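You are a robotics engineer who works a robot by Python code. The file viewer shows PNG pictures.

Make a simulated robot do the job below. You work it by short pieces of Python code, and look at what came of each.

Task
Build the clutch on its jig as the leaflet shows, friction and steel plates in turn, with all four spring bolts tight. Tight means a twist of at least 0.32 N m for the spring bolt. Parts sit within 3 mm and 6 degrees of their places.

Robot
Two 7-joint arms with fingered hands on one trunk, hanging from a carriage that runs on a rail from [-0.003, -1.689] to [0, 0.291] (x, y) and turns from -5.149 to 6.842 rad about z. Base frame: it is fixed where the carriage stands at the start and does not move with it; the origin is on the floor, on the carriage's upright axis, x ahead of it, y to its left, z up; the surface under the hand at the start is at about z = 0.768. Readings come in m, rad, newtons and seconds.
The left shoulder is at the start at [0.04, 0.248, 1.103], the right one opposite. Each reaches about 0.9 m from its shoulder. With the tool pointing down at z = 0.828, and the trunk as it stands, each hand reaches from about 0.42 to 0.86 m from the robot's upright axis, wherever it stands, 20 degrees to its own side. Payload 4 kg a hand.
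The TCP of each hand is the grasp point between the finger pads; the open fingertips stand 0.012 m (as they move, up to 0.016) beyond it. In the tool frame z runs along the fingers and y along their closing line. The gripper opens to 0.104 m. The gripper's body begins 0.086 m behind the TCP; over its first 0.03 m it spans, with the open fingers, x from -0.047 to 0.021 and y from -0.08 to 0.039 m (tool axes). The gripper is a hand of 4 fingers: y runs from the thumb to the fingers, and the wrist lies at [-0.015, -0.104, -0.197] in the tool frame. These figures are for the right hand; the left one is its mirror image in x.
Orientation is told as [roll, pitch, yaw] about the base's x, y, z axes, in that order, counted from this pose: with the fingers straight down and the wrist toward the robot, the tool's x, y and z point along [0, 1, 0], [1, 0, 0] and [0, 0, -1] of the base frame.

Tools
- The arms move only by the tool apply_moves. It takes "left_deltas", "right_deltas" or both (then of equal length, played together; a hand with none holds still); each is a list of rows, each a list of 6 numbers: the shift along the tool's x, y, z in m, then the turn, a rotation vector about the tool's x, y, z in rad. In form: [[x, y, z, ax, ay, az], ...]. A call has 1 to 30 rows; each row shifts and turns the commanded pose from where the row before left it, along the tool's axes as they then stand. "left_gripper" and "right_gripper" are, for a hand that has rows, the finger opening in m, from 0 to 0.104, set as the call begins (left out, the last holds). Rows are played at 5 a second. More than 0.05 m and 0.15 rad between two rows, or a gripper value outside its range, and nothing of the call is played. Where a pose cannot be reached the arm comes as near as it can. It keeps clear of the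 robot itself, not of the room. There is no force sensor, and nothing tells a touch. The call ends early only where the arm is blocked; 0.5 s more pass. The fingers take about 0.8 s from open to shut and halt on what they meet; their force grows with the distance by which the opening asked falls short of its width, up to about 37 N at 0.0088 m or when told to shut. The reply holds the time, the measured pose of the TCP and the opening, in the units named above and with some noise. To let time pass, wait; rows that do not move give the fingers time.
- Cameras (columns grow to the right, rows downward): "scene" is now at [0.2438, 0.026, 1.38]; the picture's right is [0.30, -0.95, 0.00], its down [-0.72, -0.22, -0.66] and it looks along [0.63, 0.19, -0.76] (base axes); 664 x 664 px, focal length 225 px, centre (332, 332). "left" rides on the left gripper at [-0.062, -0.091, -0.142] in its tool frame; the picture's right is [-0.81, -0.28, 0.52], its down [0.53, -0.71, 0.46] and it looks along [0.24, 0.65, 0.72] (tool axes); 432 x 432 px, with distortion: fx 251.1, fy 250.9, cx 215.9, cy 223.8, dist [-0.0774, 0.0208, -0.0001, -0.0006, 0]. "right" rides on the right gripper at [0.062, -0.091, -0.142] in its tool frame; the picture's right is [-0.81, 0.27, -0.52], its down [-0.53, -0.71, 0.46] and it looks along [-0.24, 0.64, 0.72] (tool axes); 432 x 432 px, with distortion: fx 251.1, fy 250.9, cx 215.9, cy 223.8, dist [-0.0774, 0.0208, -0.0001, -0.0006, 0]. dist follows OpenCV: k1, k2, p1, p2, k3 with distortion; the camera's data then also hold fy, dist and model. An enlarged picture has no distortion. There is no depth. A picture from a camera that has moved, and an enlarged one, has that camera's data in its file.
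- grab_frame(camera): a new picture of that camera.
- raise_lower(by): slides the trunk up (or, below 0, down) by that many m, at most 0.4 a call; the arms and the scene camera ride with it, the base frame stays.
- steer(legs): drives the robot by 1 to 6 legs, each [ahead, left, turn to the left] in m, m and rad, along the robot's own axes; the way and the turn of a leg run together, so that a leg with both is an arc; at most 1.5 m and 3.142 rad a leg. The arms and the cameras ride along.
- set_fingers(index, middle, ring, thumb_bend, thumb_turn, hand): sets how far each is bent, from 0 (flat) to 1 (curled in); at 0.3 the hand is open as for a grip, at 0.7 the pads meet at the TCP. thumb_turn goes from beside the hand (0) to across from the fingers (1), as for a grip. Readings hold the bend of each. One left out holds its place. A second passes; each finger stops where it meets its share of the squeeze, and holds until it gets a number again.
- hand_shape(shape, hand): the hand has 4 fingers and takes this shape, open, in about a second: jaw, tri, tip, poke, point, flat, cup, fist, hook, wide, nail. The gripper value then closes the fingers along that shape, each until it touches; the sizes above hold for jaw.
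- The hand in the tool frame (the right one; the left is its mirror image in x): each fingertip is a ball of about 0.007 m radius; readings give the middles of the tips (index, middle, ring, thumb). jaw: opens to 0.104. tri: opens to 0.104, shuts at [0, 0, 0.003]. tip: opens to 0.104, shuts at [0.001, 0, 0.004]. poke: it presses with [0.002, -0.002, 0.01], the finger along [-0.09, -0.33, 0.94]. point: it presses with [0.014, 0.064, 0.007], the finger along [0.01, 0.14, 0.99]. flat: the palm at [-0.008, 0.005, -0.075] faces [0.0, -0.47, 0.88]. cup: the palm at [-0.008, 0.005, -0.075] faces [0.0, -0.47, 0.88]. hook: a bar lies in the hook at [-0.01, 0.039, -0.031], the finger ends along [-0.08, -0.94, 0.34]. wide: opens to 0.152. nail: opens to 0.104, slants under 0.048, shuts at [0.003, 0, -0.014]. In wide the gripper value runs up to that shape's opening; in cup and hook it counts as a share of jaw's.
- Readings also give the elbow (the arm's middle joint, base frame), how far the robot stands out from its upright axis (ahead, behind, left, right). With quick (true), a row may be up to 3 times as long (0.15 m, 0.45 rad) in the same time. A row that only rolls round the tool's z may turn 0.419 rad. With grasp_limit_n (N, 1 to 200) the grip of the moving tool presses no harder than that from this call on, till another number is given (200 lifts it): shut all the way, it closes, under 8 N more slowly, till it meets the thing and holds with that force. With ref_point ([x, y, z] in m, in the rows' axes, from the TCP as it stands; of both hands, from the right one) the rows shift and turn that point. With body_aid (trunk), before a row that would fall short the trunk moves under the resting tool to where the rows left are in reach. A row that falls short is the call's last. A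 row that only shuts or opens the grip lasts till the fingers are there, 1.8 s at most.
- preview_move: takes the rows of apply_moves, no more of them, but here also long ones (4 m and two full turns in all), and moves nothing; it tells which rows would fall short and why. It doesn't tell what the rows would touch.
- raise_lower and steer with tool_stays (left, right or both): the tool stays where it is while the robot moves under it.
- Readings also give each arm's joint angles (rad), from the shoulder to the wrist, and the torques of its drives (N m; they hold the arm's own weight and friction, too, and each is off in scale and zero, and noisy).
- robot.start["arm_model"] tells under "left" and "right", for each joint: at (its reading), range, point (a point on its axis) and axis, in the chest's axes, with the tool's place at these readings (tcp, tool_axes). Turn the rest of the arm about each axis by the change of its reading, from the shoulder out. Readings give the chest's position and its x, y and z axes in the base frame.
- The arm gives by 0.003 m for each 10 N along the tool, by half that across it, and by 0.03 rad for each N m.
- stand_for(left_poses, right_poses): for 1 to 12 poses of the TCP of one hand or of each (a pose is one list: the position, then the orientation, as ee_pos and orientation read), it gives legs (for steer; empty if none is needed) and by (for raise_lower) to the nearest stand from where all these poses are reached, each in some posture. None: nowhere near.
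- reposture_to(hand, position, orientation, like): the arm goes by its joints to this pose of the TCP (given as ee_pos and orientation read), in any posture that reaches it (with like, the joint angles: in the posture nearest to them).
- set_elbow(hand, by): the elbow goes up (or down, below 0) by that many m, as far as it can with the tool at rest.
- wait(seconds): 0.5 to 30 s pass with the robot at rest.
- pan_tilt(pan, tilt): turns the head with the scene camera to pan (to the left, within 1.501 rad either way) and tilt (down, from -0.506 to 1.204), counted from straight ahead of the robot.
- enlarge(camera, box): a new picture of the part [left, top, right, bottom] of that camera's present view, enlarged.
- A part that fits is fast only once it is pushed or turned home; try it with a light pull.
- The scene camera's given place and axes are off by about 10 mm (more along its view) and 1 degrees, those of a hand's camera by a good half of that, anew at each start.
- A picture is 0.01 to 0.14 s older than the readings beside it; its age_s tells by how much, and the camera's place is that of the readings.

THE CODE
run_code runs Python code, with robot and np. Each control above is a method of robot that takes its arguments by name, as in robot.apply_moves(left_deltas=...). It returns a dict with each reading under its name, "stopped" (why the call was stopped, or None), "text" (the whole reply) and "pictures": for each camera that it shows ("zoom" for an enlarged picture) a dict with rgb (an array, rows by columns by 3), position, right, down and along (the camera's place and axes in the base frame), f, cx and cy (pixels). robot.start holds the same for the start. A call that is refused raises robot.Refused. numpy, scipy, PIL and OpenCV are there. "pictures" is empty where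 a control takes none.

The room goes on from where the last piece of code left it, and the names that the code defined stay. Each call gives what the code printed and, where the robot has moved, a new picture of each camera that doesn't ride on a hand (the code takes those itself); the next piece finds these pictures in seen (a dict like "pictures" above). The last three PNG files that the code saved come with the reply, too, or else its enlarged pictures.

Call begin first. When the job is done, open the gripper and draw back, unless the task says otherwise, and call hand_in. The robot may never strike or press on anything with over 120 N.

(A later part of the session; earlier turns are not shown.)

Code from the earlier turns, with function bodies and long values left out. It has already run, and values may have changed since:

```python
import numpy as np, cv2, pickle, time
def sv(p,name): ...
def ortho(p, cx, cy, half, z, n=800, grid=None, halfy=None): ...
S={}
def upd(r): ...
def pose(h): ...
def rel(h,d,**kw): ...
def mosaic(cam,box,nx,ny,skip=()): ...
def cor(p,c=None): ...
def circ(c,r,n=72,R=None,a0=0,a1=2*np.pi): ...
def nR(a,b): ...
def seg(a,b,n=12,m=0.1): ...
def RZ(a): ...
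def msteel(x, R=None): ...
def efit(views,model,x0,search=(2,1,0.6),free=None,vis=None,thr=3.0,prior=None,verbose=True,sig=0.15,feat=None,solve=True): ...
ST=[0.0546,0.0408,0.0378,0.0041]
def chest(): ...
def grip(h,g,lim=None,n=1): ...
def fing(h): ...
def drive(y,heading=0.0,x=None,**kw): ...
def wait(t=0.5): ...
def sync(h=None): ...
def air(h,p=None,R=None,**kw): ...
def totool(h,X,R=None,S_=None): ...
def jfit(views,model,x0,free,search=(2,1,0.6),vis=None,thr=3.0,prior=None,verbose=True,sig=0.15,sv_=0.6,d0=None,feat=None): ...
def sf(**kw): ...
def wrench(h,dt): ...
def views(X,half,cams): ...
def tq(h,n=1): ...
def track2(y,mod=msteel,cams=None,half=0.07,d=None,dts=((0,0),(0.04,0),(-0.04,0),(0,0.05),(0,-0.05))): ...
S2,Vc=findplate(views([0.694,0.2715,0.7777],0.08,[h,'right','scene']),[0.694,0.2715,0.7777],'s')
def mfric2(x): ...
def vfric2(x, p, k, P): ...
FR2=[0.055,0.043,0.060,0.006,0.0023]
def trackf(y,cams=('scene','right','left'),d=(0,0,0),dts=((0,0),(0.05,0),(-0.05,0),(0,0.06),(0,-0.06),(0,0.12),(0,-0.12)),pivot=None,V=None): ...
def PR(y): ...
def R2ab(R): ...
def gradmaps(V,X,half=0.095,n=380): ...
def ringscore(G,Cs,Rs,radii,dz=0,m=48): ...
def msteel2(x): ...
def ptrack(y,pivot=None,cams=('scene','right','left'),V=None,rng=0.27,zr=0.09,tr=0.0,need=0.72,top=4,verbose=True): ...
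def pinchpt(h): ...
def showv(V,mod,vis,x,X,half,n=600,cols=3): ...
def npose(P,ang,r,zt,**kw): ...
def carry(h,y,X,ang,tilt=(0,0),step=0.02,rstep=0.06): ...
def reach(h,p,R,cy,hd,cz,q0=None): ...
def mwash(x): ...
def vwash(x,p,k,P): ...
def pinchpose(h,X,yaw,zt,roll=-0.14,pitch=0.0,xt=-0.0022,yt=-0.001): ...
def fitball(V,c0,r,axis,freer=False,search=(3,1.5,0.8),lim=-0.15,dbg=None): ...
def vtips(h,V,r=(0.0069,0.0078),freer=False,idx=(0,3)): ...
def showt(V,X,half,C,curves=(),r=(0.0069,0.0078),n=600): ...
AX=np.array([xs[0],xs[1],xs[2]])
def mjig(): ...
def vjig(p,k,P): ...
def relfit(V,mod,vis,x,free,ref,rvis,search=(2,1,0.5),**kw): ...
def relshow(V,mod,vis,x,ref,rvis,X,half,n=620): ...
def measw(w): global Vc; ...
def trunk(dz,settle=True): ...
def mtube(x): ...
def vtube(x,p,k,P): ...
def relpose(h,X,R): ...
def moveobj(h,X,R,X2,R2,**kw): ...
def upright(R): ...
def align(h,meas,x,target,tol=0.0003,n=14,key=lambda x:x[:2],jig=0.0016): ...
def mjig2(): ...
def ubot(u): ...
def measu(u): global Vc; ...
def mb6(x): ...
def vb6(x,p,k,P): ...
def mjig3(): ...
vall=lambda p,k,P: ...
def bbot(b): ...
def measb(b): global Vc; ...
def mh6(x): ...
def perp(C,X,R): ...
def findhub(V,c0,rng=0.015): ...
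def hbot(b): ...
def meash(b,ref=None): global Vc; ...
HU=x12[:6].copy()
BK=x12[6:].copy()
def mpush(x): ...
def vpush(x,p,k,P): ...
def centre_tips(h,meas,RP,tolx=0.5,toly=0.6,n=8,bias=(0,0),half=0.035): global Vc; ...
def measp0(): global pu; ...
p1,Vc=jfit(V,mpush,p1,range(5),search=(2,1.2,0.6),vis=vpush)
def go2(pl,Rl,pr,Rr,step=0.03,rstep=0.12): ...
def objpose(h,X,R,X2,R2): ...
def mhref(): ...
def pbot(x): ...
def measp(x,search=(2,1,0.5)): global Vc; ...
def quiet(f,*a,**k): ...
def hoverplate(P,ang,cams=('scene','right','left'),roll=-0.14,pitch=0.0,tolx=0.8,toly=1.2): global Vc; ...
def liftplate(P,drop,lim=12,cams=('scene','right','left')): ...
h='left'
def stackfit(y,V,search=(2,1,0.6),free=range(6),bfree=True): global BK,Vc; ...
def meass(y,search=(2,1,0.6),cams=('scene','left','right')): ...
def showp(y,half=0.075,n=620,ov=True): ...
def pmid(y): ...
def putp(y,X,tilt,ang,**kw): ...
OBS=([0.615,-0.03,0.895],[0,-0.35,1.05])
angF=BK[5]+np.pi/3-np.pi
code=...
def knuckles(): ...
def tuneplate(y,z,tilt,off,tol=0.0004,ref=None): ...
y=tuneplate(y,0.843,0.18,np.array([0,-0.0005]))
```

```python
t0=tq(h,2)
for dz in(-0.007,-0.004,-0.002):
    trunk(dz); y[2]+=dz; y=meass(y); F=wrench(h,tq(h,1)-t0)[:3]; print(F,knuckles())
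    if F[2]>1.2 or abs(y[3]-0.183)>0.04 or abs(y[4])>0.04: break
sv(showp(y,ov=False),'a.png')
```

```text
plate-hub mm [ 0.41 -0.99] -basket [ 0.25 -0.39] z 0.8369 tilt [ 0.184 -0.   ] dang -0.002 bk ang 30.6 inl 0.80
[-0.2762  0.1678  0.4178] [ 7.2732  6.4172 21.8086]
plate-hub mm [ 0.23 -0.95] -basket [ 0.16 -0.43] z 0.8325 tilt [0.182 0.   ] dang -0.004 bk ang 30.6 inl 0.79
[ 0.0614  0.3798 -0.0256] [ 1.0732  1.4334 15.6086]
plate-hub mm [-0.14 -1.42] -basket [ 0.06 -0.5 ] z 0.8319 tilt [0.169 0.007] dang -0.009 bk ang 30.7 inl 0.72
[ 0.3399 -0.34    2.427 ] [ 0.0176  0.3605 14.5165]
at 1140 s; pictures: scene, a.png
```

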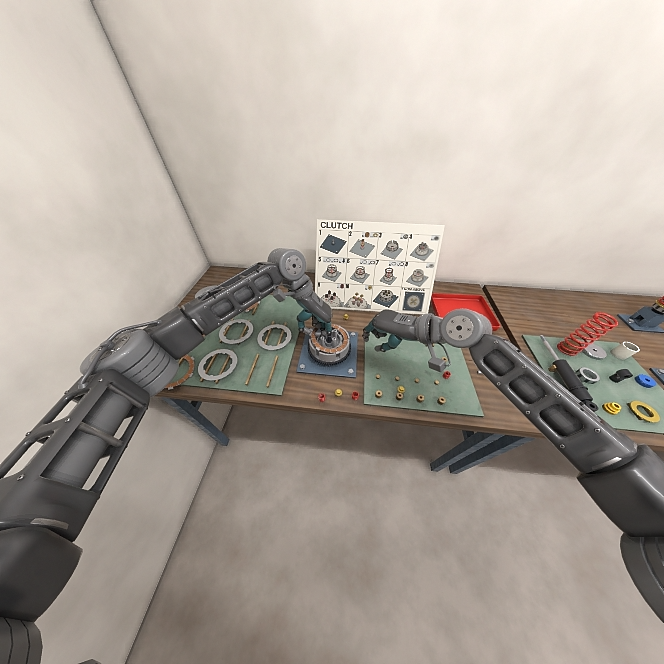

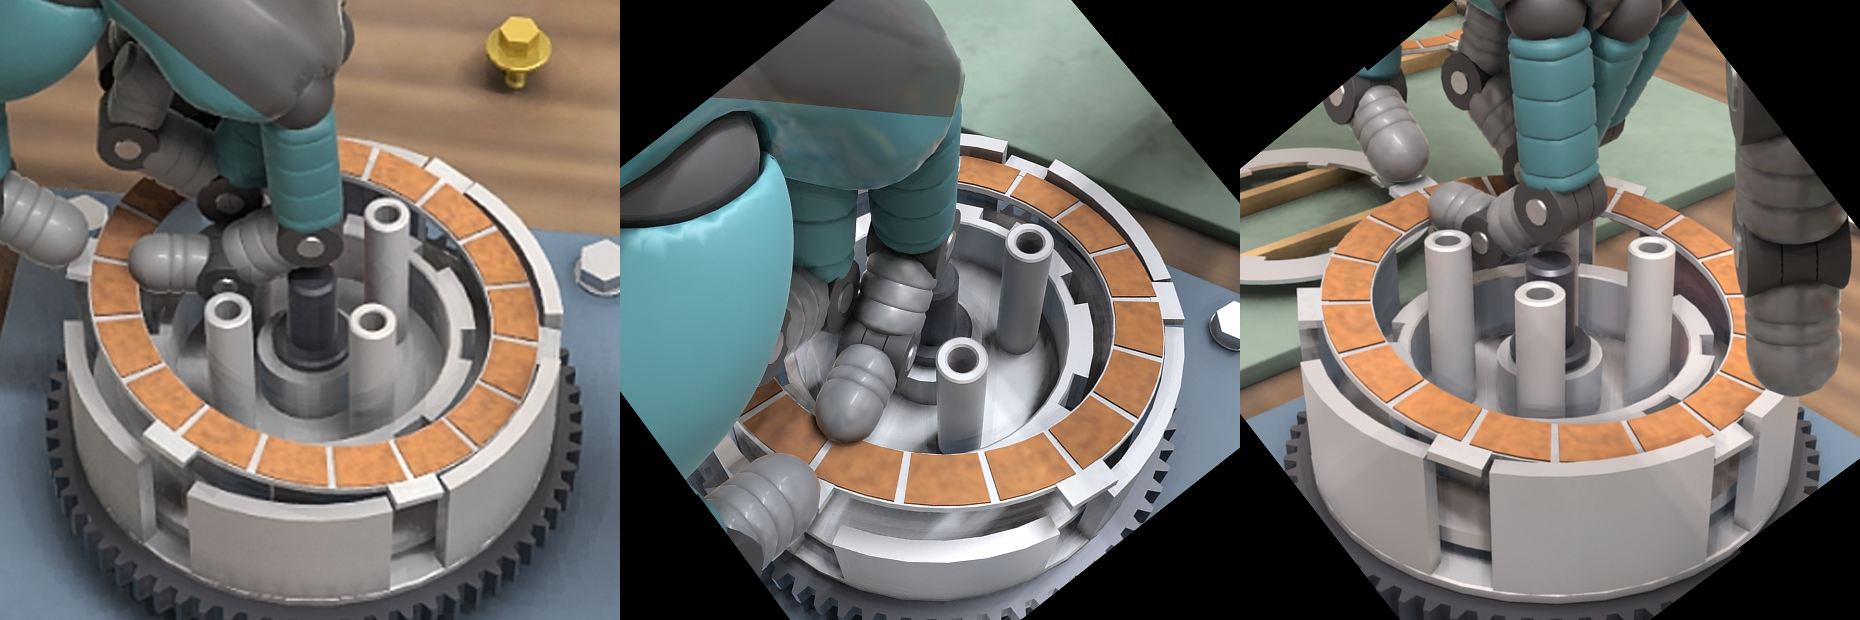

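```python
trunk(0.0012); grip(h,0.021,200); wait(); fing(h); print(wrench(h,tq(h,1)-t0)[:3])
Vc=views([AX[0],AX[1],0.825],0.07,['scene','left','right']); sv(showp(y,ov=False),'a.png')
```

```text
left nail gap 0.0224 bend [0.72, 0.91, 0.95, 0.5, 1.0] tips mm [[-2.2, 17.7, -14.2], [9.1, -2.8, -43.7], [24.6, -6.7, -54.9], [-3.2, -18.7, -15.0]]
[0.2176 0.7815 3.7386]
at 1144 s; pictures: scene, a.png
```

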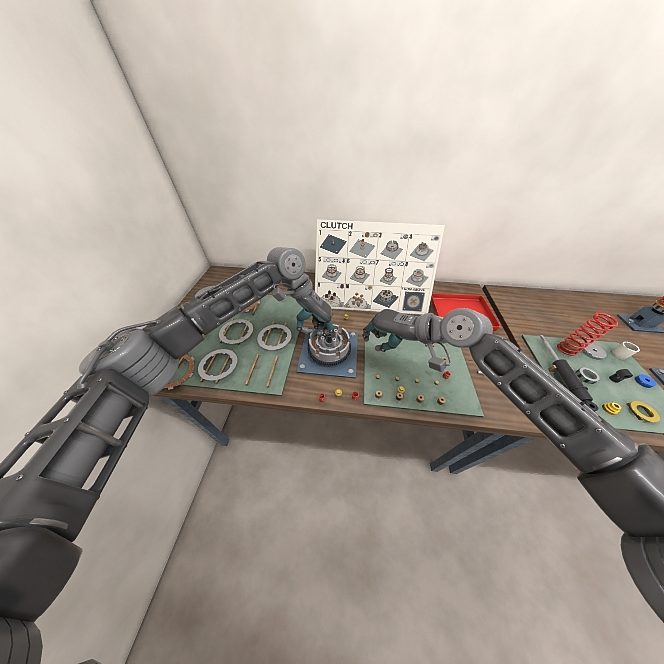

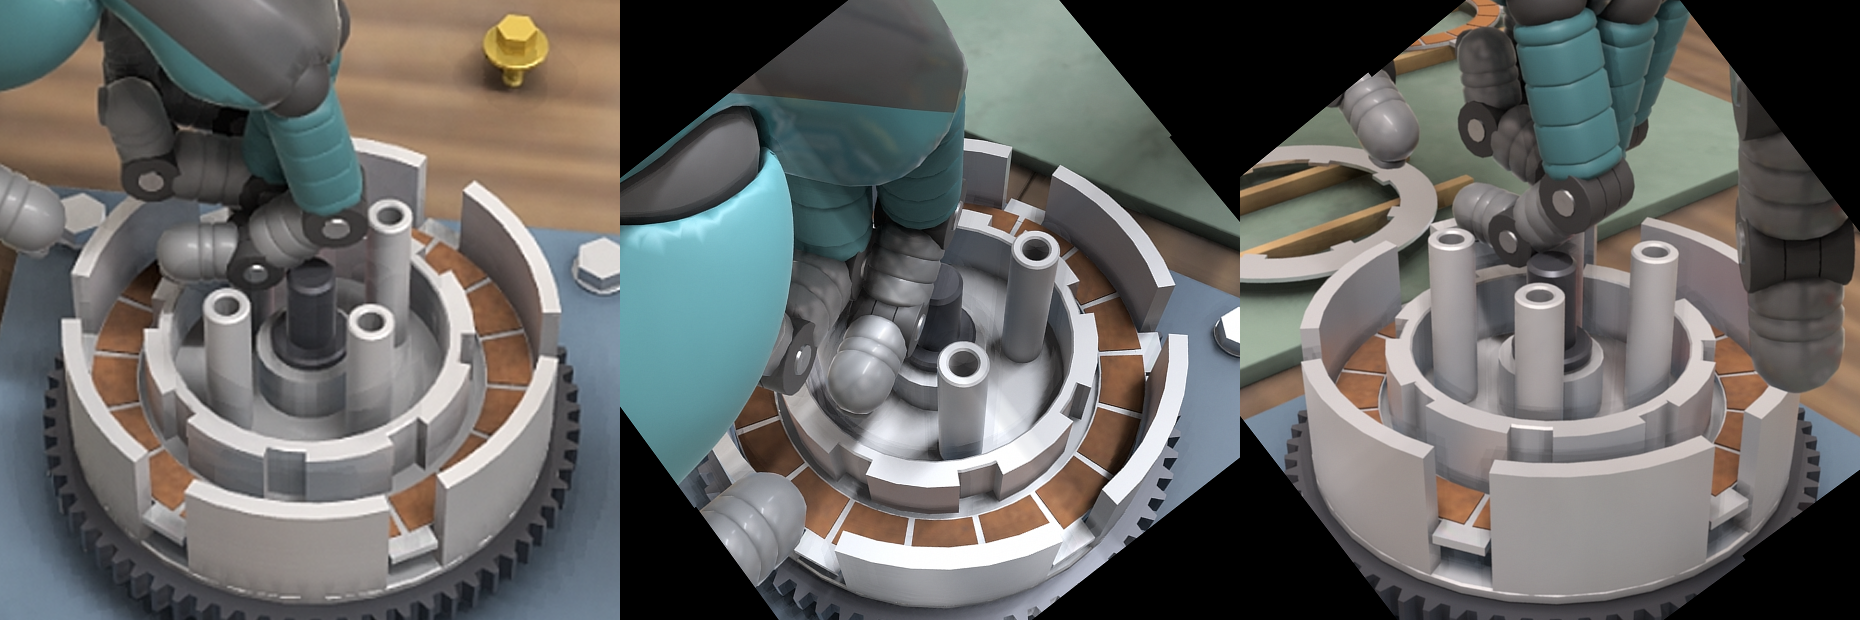

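```python
code='''
def hidden(p,P):
    v=p['position']-P; v/=np.linalg.norm(v,axis=1,keepdims=True); s=np.arange(0.0012,0.09,0.001)
    Q=P[:,None]+v[:,None]*s[None,:,None]; x=Q[...,0]-BK[0]; y_=Q[...,1]-BK[1]; z=Q[...,2]; r=np.hypot(x,y_)
    a=(np.arctan2(y_,x)-BK[5]+np.pi/6)%(np.pi/3)-np.pi/6
    o=(r>0.0555)&(r<0.0612)&(z<0.8265)&(np.abs(a*r)>0.0062)
    x=Q[...,0]-HU[0]; y_=Q[...,1]-HU[1]; r=np.hypot(x,y_); a=(np.arctan2(y_,x)+np.pi/8)%(np.pi/4)-np.pi/8
    o|=(z<0.8200)&((r<0.0372)|((r<0.0403)&(np.abs(a*r)>0.0048)))
    o|=(np.hypot(np.abs(x)-0.017,np.abs(y_)-0.017)<0.006)&(z<0.846); o|=(r<0.0065)&(z<0.843)
    return o.any(1)
def mftop(x):
    R=nR(x[3],x[4])@RZ(x[5]); C=[circ([0,0,0],x[7],120)]
    for k in range(6):
        a=k*np.pi/3; u=np.array([np.cos(a),np.sin(a),0]); w=np.array([-np.sin(a),np.cos(a),0])
        C+=[seg(u*x[8]-w*x[9],u*x[8]+w*x[9],8,.15)]+[seg(u*x[8]+s*w*x[9],u*x[6]+s*w*x[9],5,.2) for s in(-1,1)]
        C+=[seg(u*x[8]-w*x[9],u*x[8]+w*x[9],8,.15)-[0,0,0.003]]
    return [P@R.T+np.array(x[:3]) for P in C]
def seated(kind,z,ang=None,V=None,search=(1.5,0.8,0.5)):
    global Vc,BK
    if V is None: V=views([AX[0],AX[1],0.818],0.07,['scene','left','right'])
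    fr=kind=='f'; mod=mftop if fr else msteel
    y=np.array([*BK[:2],z,0,0,BK[5],*FR2]) if fr else np.array([*HU[:2],z,0,0,HU[5],*ST]); n=len(y); m=len(mod(y)); C=mh6(HU); H=[C[i] for i in(1,3,5,7,9,10)]
    b,Vc=jfit(V,lambda z:mb6(z)[1:]+H,BK,[0,1,5],search=(2,1,0.5),sv_=1.0,verbose=False); BK=b.copy()
    if fr: y[5]=BK[5]; y[:2]=BK[:2]
    vis=lambda z,p,k,P:~hidden(p,P)
    y=efit(Vc,mod,y,search=search,free=range(6),vis=vis,verbose=False)
    print('seated? z %.4f'%y[2],'off',((y[:2]-HU[:2])*1000).round(2),'tilt',y[3:5].round(3),'n',efit.n,'inl %.2f'%efit.inl,'bk ang %.1f'%np.degrees(BK[5]))
    seated.im=showv(Vc,mod,vis,y,[AX[0],AX[1],0.818],0.07,620); return y
OBL=([0.625,0.215,0.91],[0,-0.15,-1.1])
'''
open('lib29.py','w').write(code); exec(code)
trunk(0.015); sync(); rel(h,[0,0.005,0.03],v=False); air(h,*OBL,v=False); wait()
f=seated('f',0.8047); sv(seated.im,'a.png'); print(S['chest position'])
```

```text
seated? z 0.8043 off [ 0.31 -0.66] tilt [ 0.001 -0.002] n 307 inl 0.74 bk ang 30.5
[-0.0001, 0.0809, 1.0777]
at 1148 s; pictures: scene, a.png
```

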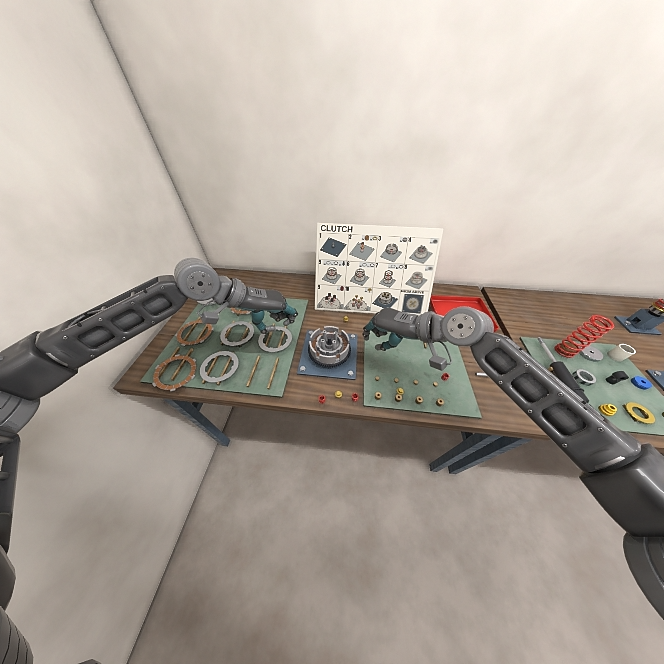

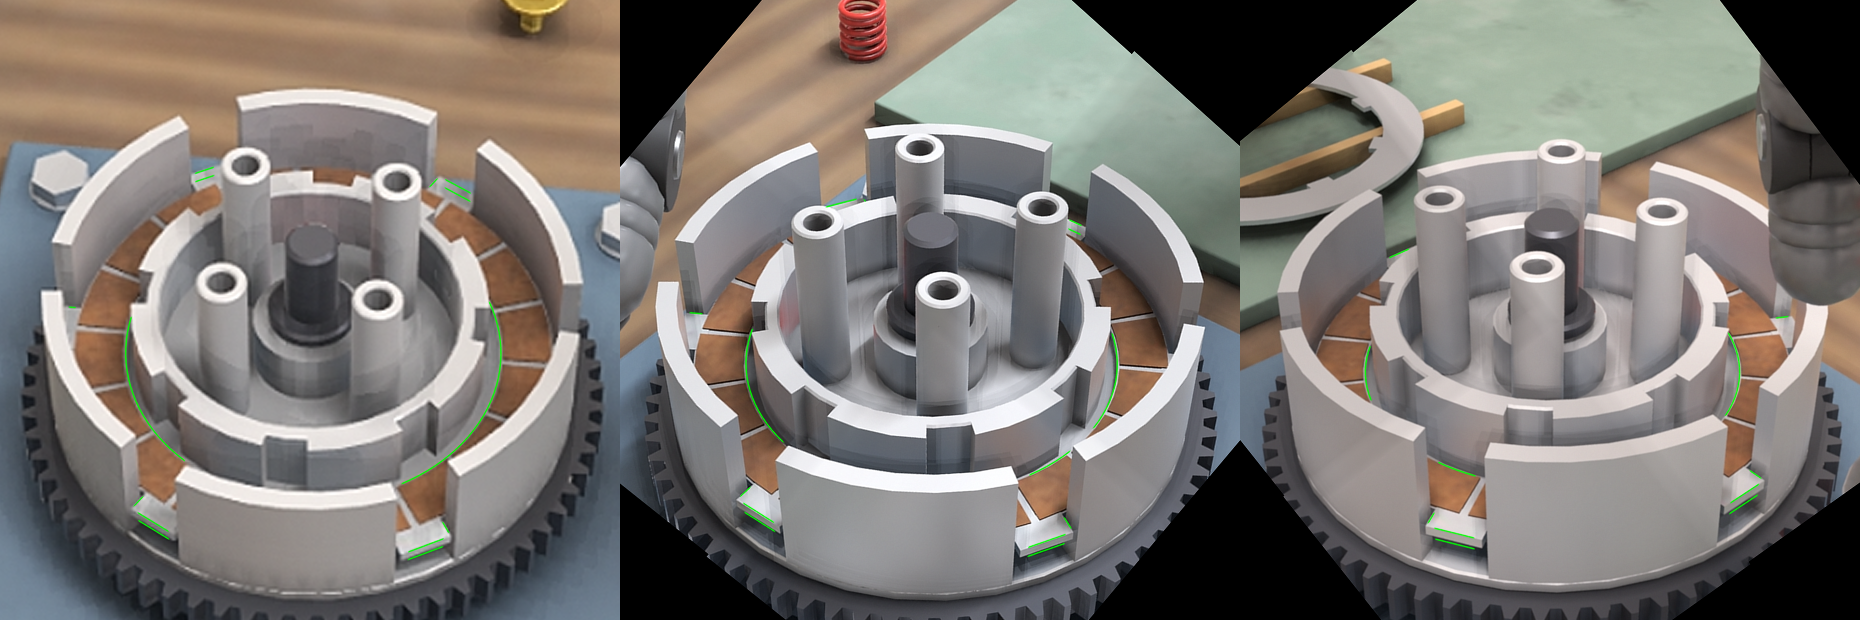

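```python
air(h,[0.64,0.27,0.88],[-0.14,0,-0.2],v=False); print(S['left_elbow'])
P,drop=hoverplate(S2,S2[5]+3*np.pi/4); print(P[:6],drop,S['left_elbow']); im0=hoverplate.im
y=liftplate(P,drop,13); sv(np.vstack([cv2.resize(im0,(1680,560)),ptrack.im]),'a.png')
a,B_=totool(h,y[:3],PR(y)); print(a*1000)
```

```text
[0.2896, 0.5754, 1.0446]
tips off mm [-2.  1.] dz [15.7 16.5] inl 0.89
tips off mm [0.4 0.3] dz [17.  17.9] inl 0.88
[0.6938 0.2721 0.7785 0.0002 0.0006 0.7402] 0.012842915204416543 [0.2984, 0.5681, 1.022]
left nail gap 0.0105 bend [0.74, 0.96, 0.99, 0.5, 1.0] tips mm [[-3.1, 11.7, -14.1], [9.1, -2.5, -53.4], [24.7, -5.8, -60.5], [-3.4, -14.1, -15.9]]
left nail gap 0.0102 bend [0.74, 0.96, 0.98, 0.5, 1.0] tips mm [[-3.7, 12.0, -13.6], [9.1, -2.5, -53.4], [24.6, -5.8, -59.5], [-3.4, -14.1, -15.9]]
jfit [ 0.6927  0.2719  0.7983 -0.0086  0.0397  0.7393] n [198, 250, 179] med 0.085 inl 0.88 D [[0.2, -0.3, 0.1], [-0.5, 1.2, 0.4], [-0.2, -0.1, -0.6]]
[-4.3255 44.4113 -6.308 ]
at 1162 s; pictures: scene, a.png
```

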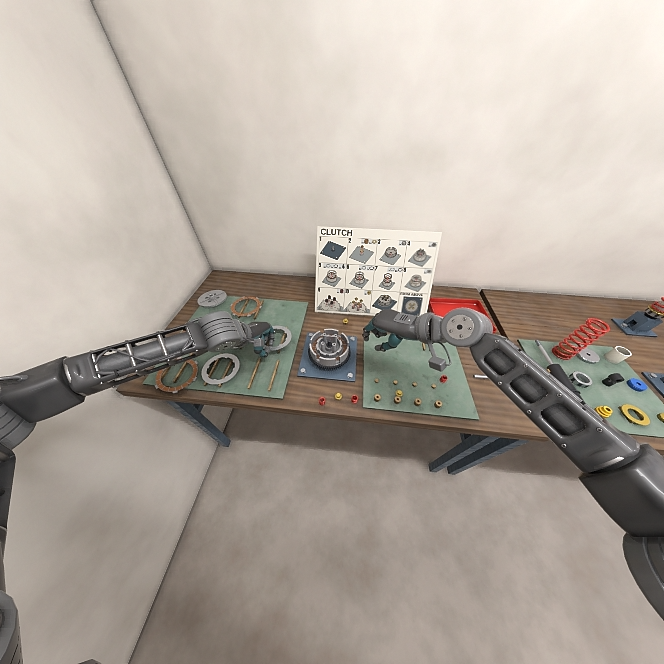

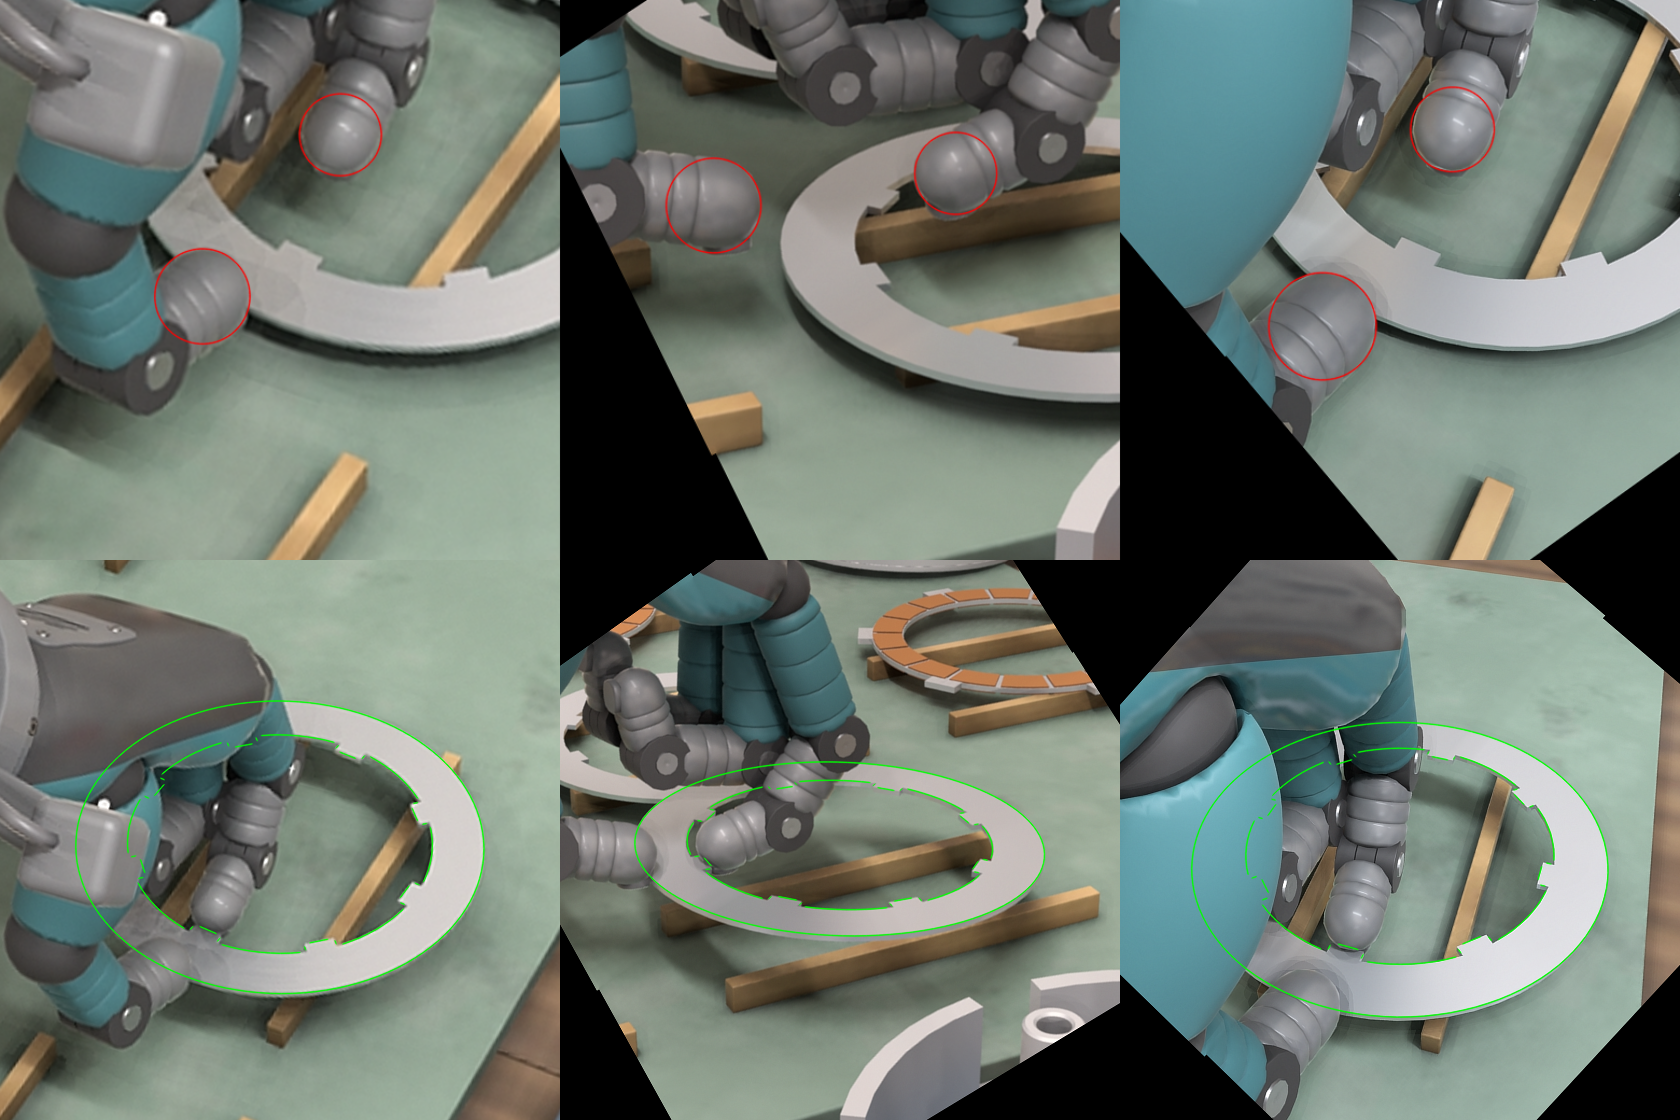

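```python
sync(); trunk(-0.012); y[2]-=0.012*0+0.012
y=putp(y,[0.69,0.265,0.868],(0,0),y[5]-0.2,step=0.02,rstep=0.08,v=False)
angS=HU[5]-np.pi/4
y=putp(y,[0.67,0.18,0.872],(0,0),angS+0.4,step=0.02,rstep=0.08,v=False)
y=putp(y,[HU[0],HU[1],0.866],(0.05,0),angS,step=0.02,rstep=0.08,v=False)
y=putp(y,[HU[0],HU[1],0.848],(0.08,0),angS,step=0.008,rstep=0.06,v=False); wait(); fing(h)
y=ptrack(y,pinchpt(h),rng=0.09,zr=0.03); y=stackfit(y,ptrack.V)
y=tuneplate(y,0.840,0.09,np.array([0,-0.0001]),tol=0.0003); print(knuckles()); sv(showp(y),'a.png'); fing(h)
```

```text
left nail gap 0.0102 bend [0.74, 0.96, 0.98, 0.5, 1.0] tips mm [[-3.7, 12.0, -13.6], [9.1, -2.5, -53.4], [24.6, -5.8, -59.5], [-3.4, -14.1, -15.9]]
jfit [ 0.667   0.0866  0.8484  0.0722  0.0001 -0.7829] n [246, 246, 174] med 0.070 inl 0.90 D [[-0.0, 0.2, -0.0], [-0.4, 0.3, -0.4], [0.5, -0.9, 0.5]]
plate-hub mm [ 2.16 -2.6 ] -basket [ 1.77 -2.11] z 0.8482 tilt [0.072 0.   ] dang 0.004 bk ang 30.5 inl 0.82
plate-hub mm [0.17 0.31] -basket [-0.29  0.91] z 0.8398 tilt [0.09 0.  ] dang -0.005 bk ang 30.5 inl 0.78
plate-hub mm [ 0.31 -0.78] -basket [-0.21 -0.27] z 0.8417 tilt [0.09 0.  ] dang -0.006 bk ang 30.5 inl 0.79
plate-hub mm [0.14 0.29] -basket [-0.36  0.86] z 0.8405 tilt [0.09  0.001] dang -0.006 bk ang 30.5 inl 0.79
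plate-hub mm [-0.08  0.18] -basket [-0.57  0.69] z 0.8421 tilt [0.089 0.   ] dang -0.006 bk ang 30.5 inl 0.81
aligned after 3 e mm [-0.08  0.28]
[12.6164  8.938  23.4786]
left nail gap 0.0102 bend [0.74, 0.96, 0.98, 0.5, 1.0] tips mm [[-3.7, 12.0, -13.6], [9.1, -2.5, -53.4], [24.6, -5.8, -59.5], [-3.4, -14.1, -15.9]]
at 1175 s; pictures: scene, a.png
```

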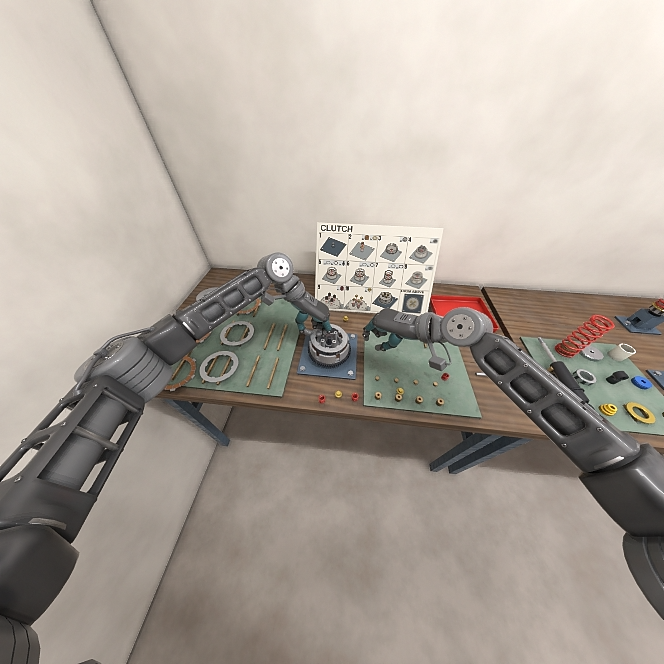

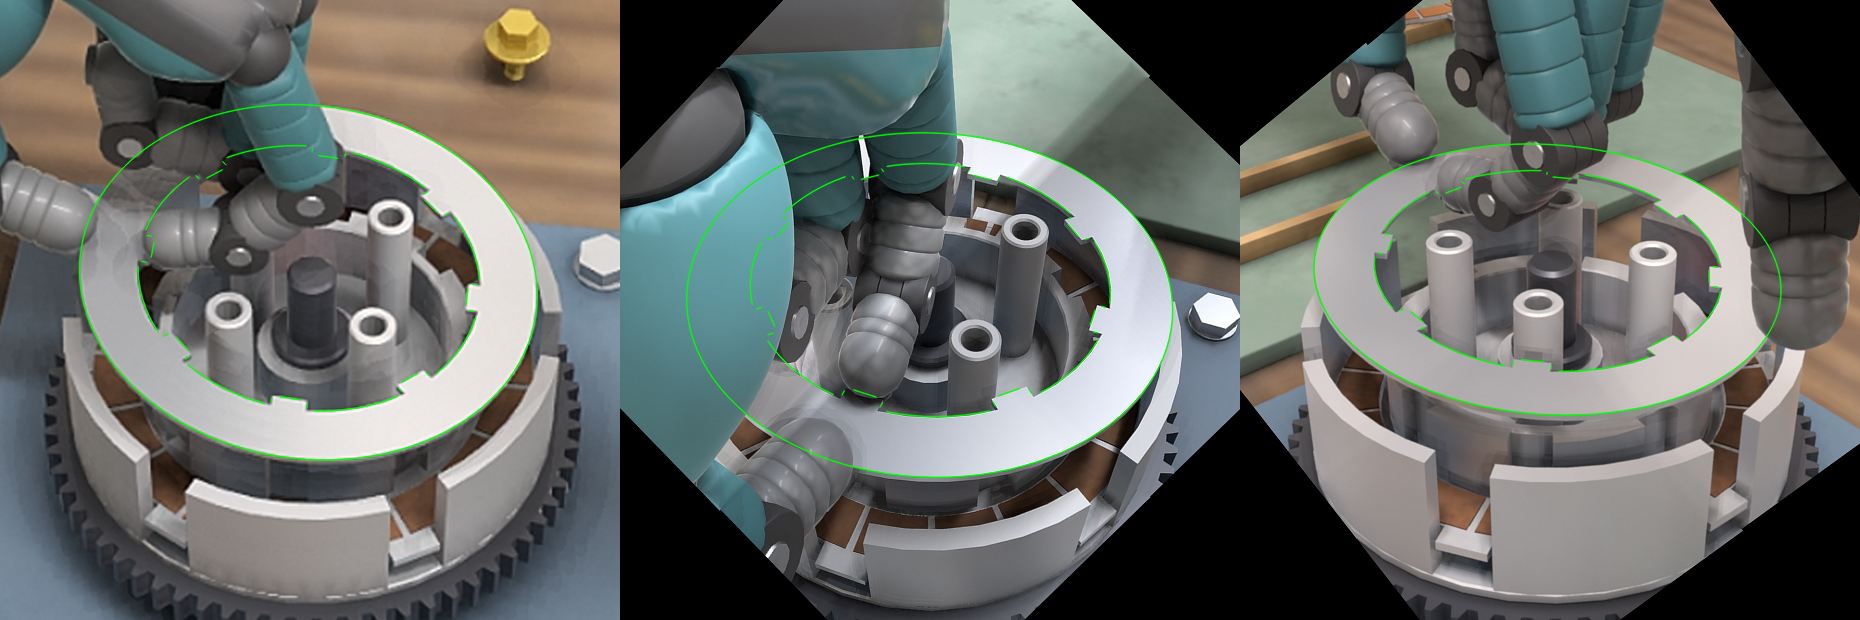

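```python
def refithub(V):
    global HU
    H=lambda z:[mh6(z)[i] for i in(0,1,2,3,4,5,6,7,9,10)]
    z=efit(V,H,HU,search=(1.5,0.8,0.5),free=[0,1,5],verbose=False); print('hub',((z[:2]-HU[:2])*1000).round(2),'ang %.4f'%z[5],'inl %.2f'%efit.inl); HU[5]=z[5]
refithub(Vc); y=stackfit(y,Vc)
t0=tq(h,2)
for dz in(-0.007,-0.002,-0.0015):
    trunk(dz); y[2]+=dz; y=meass(y); F=wrench(h,tq(h,1)-t0)[:3]; print(F,knuckles())
    if F[2]>1.0: break
sv(showp(y,ov=False),'a.png')
```

```text
hub [ 0.2  -0.03] ang -0.0277 inl 0.80
plate-hub mm [-0.21  0.19] -basket [-0.57  0.7 ] z 0.8421 tilt [0.089 0.   ] dang 0.021 bk ang 30.5 inl 0.86
plate-hub mm [-0.24  0.2 ] -basket [-0.5   0.67] z 0.8349 tilt [0.09  0.001] dang 0.021 bk ang 30.6 inl 0.83
[-0.0612  0.1522  0.1062] [ 3.5164  2.5433 14.3786]
plate-hub mm [-0.28 -0.59] -basket [-0.51 -0.18] z 0.8329 tilt [0.089 0.   ] dang 0.021 bk ang 30.5 inl 0.83
[ 0.2183 -0.0965 -0.3541] [ 2.6164  1.9402 13.4786]
plate-hub mm [-0.18 -0.53] -basket [-0.46 -0.07] z 0.8322 tilt [ 0.089 -0.   ] dang 0.021 bk ang 30.5 inl 0.83
[0.1052 0.2123 1.2315] [ 1.4696  1.0807 12.2971]
at 1181 s; pictures: scene, a.png
```

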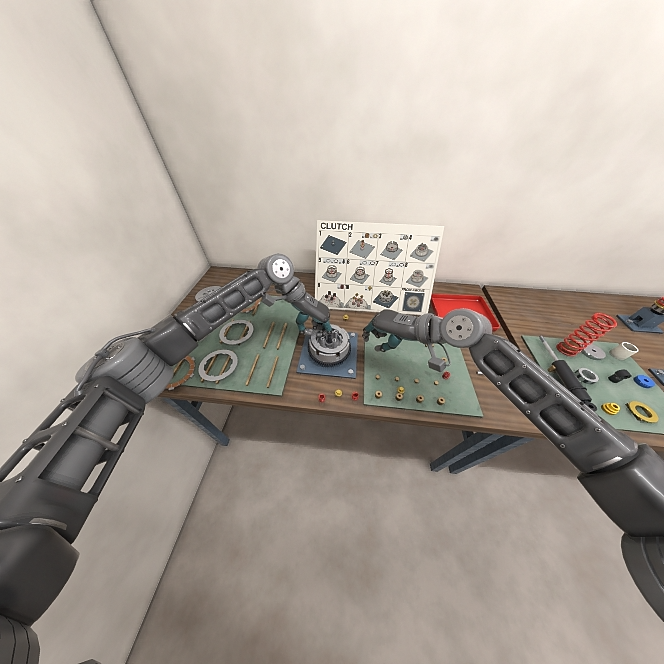

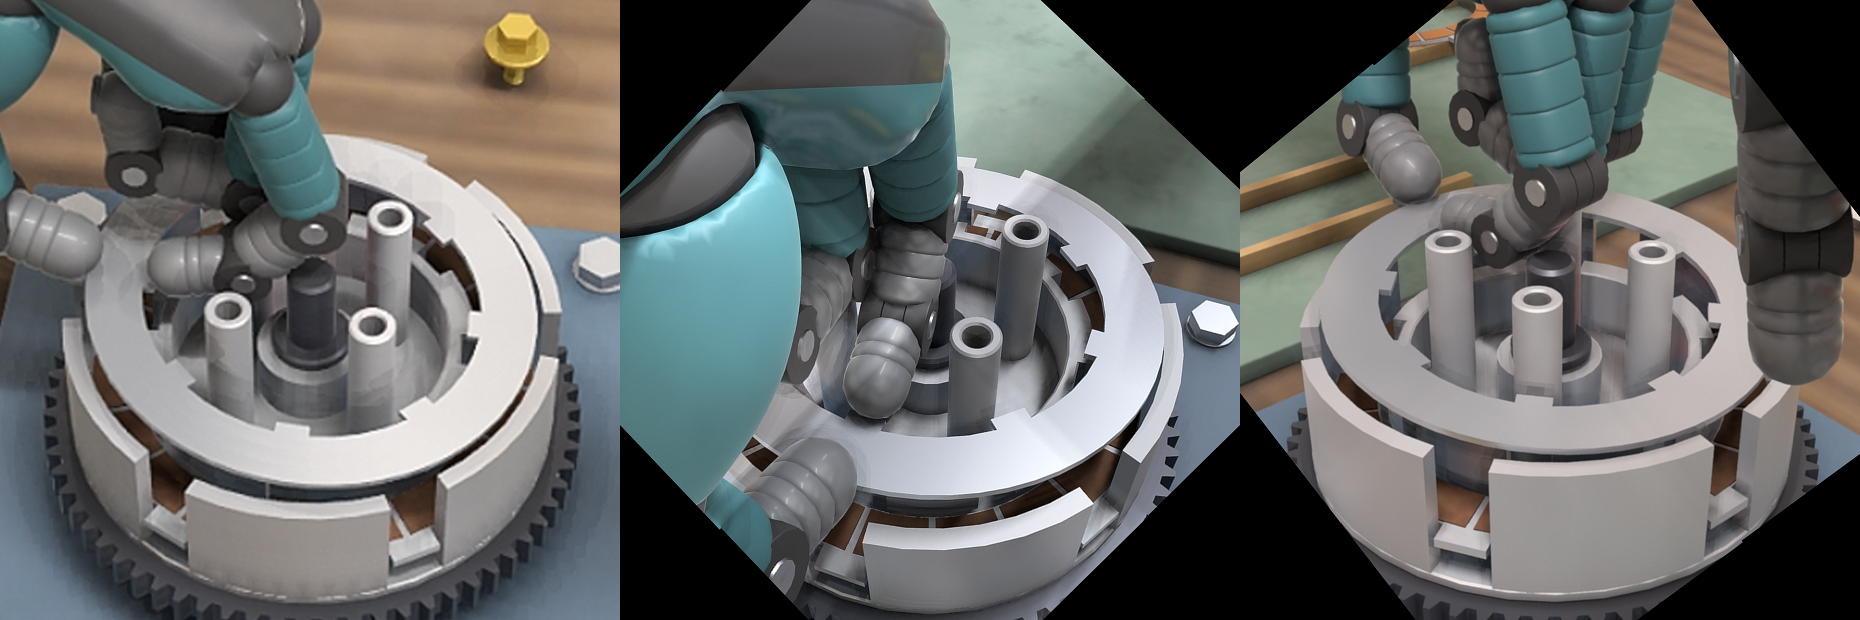

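```python
trunk(0.003); y[2]+=0.003; y=meass(y)
y=tuneplate(y,0.8365,0.10,np.array([0,0.0]),tol=0.0003)
dz=0.8337-y[2]; trunk(dz); y[2]+=dz; y=meass(y); print(knuckles())
if np.linalg.norm(pmid(y)-HU[:2])<0.0005:
    grip(h,0.022,200); wait(); fing(h); print(wrench(h,tq(h,1)-t0)[:3])
Vc=views([AX[0],AX[1],0.825],0.07,['scene','left','right']); sv(showp(y,ov=False),'a.png')
```

```text
plate-hub mm [-0.25 -0.31] -basket [-0.56  0.13] z 0.8343 tilt [0.088 0.001] dang 0.021 bk ang 30.5 inl 0.83
plate-hub mm [-0.12 -0.01] -basket [-0.41  0.48] z 0.8363 tilt [0.107 0.001] dang 0.004 bk ang 30.5 inl 0.83
aligned after 0 e mm [-0.12 -0.01]
plate-hub mm [-0.28  0.21] -basket [-0.6   0.64] z 0.8340 tilt [0.108 0.001] dang 0.004 bk ang 30.5 inl 0.83
[ 3.6327  2.6647 14.8246]
left nail gap 0.0219 bend [0.72, 0.94, 0.96, 0.5, 1.0] tips mm [[-3.0, 18.0, -13.2], [8.6, -4.2, -49.2], [25.1, -7.1, -56.9], [-3.3, -19.1, -15.2]]
[-0.0534  0.6618  0.646 ]
at 1187 s; pictures: scene, a.png
```

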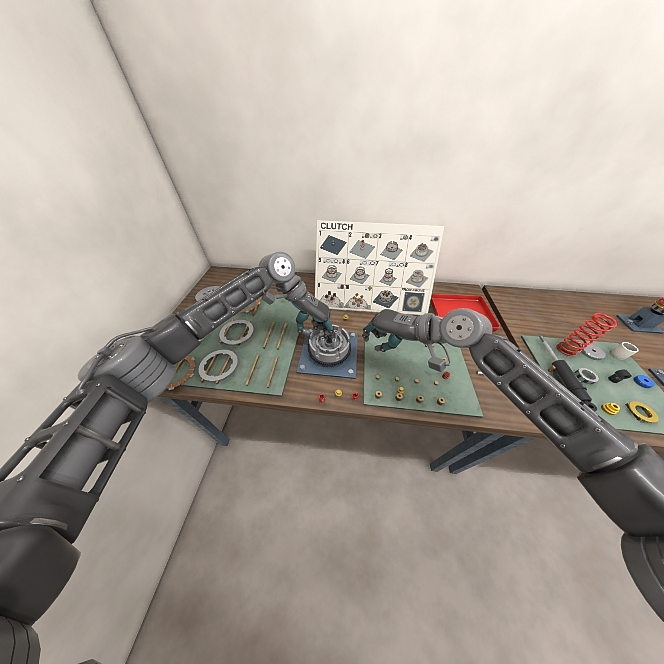

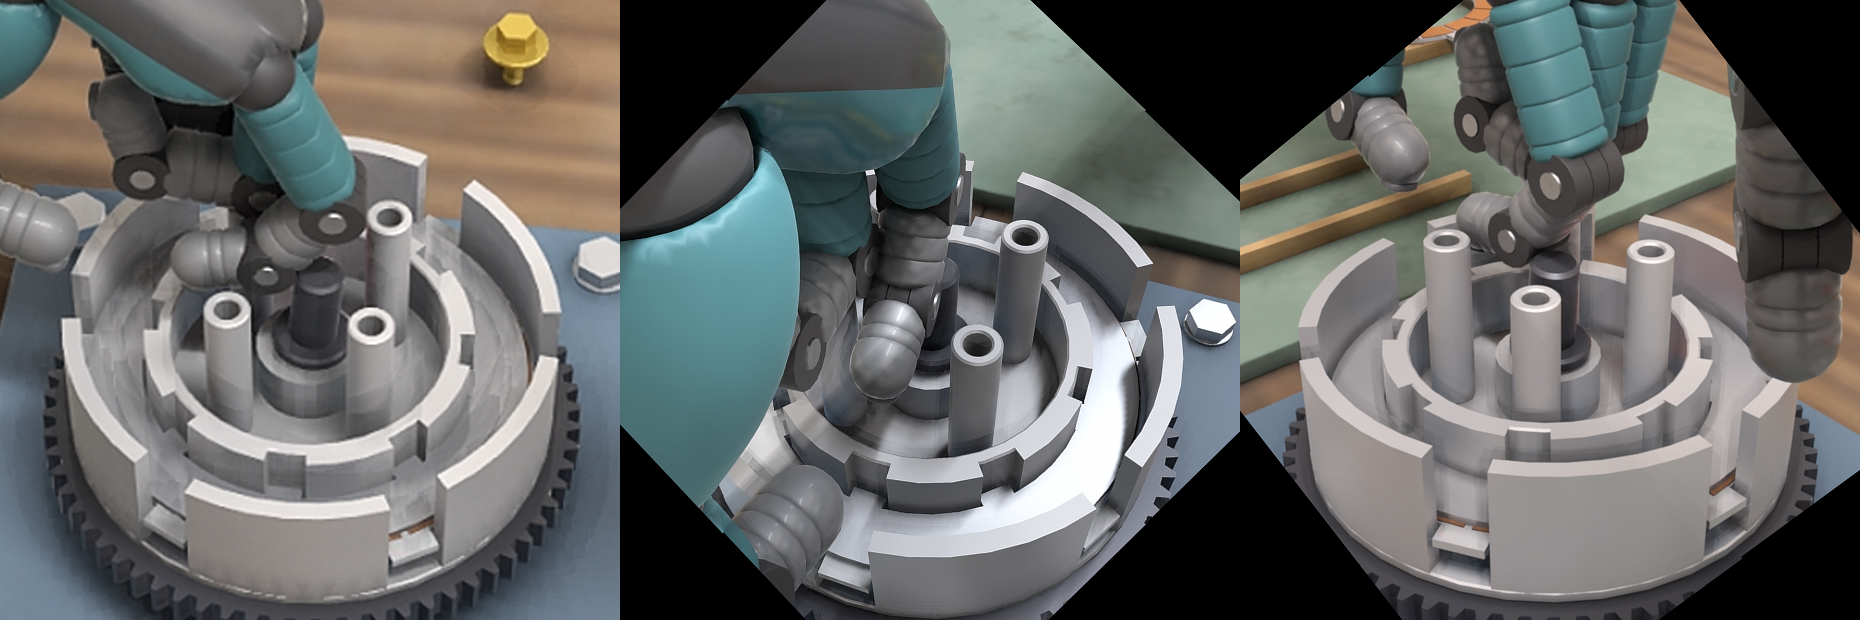

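```python
trunk(0.015); sync(); rel(h,[0,0.005,0.03],v=False); air(h,*OBL,v=False); wait()
V=views([AX[0],AX[1],0.818],0.07,['scene','left','right'])
f=seated('s',0.8061,V=V); refithub(Vc); sv(seated.im,'a.png'); print(S['chest position'])
p=mosaic('scene',[130,270,330,400],2,1)
sv(ortho(cor(p),0.71,0.46,0.24,0.779,n=1100,grid=0.02,halfy=0.2),'b.png')
```

```text
seated? z 0.8061 off [0.59 0.46] tilt [-0.001 -0.001] n 253 inl 0.92 bk ang 30.5
hub [0.02 0.  ] ang -0.0311 inl 0.89
[0.0017, 0.0806, 1.0826]
at 1191 s; pictures: scene, a.png, b.png
```

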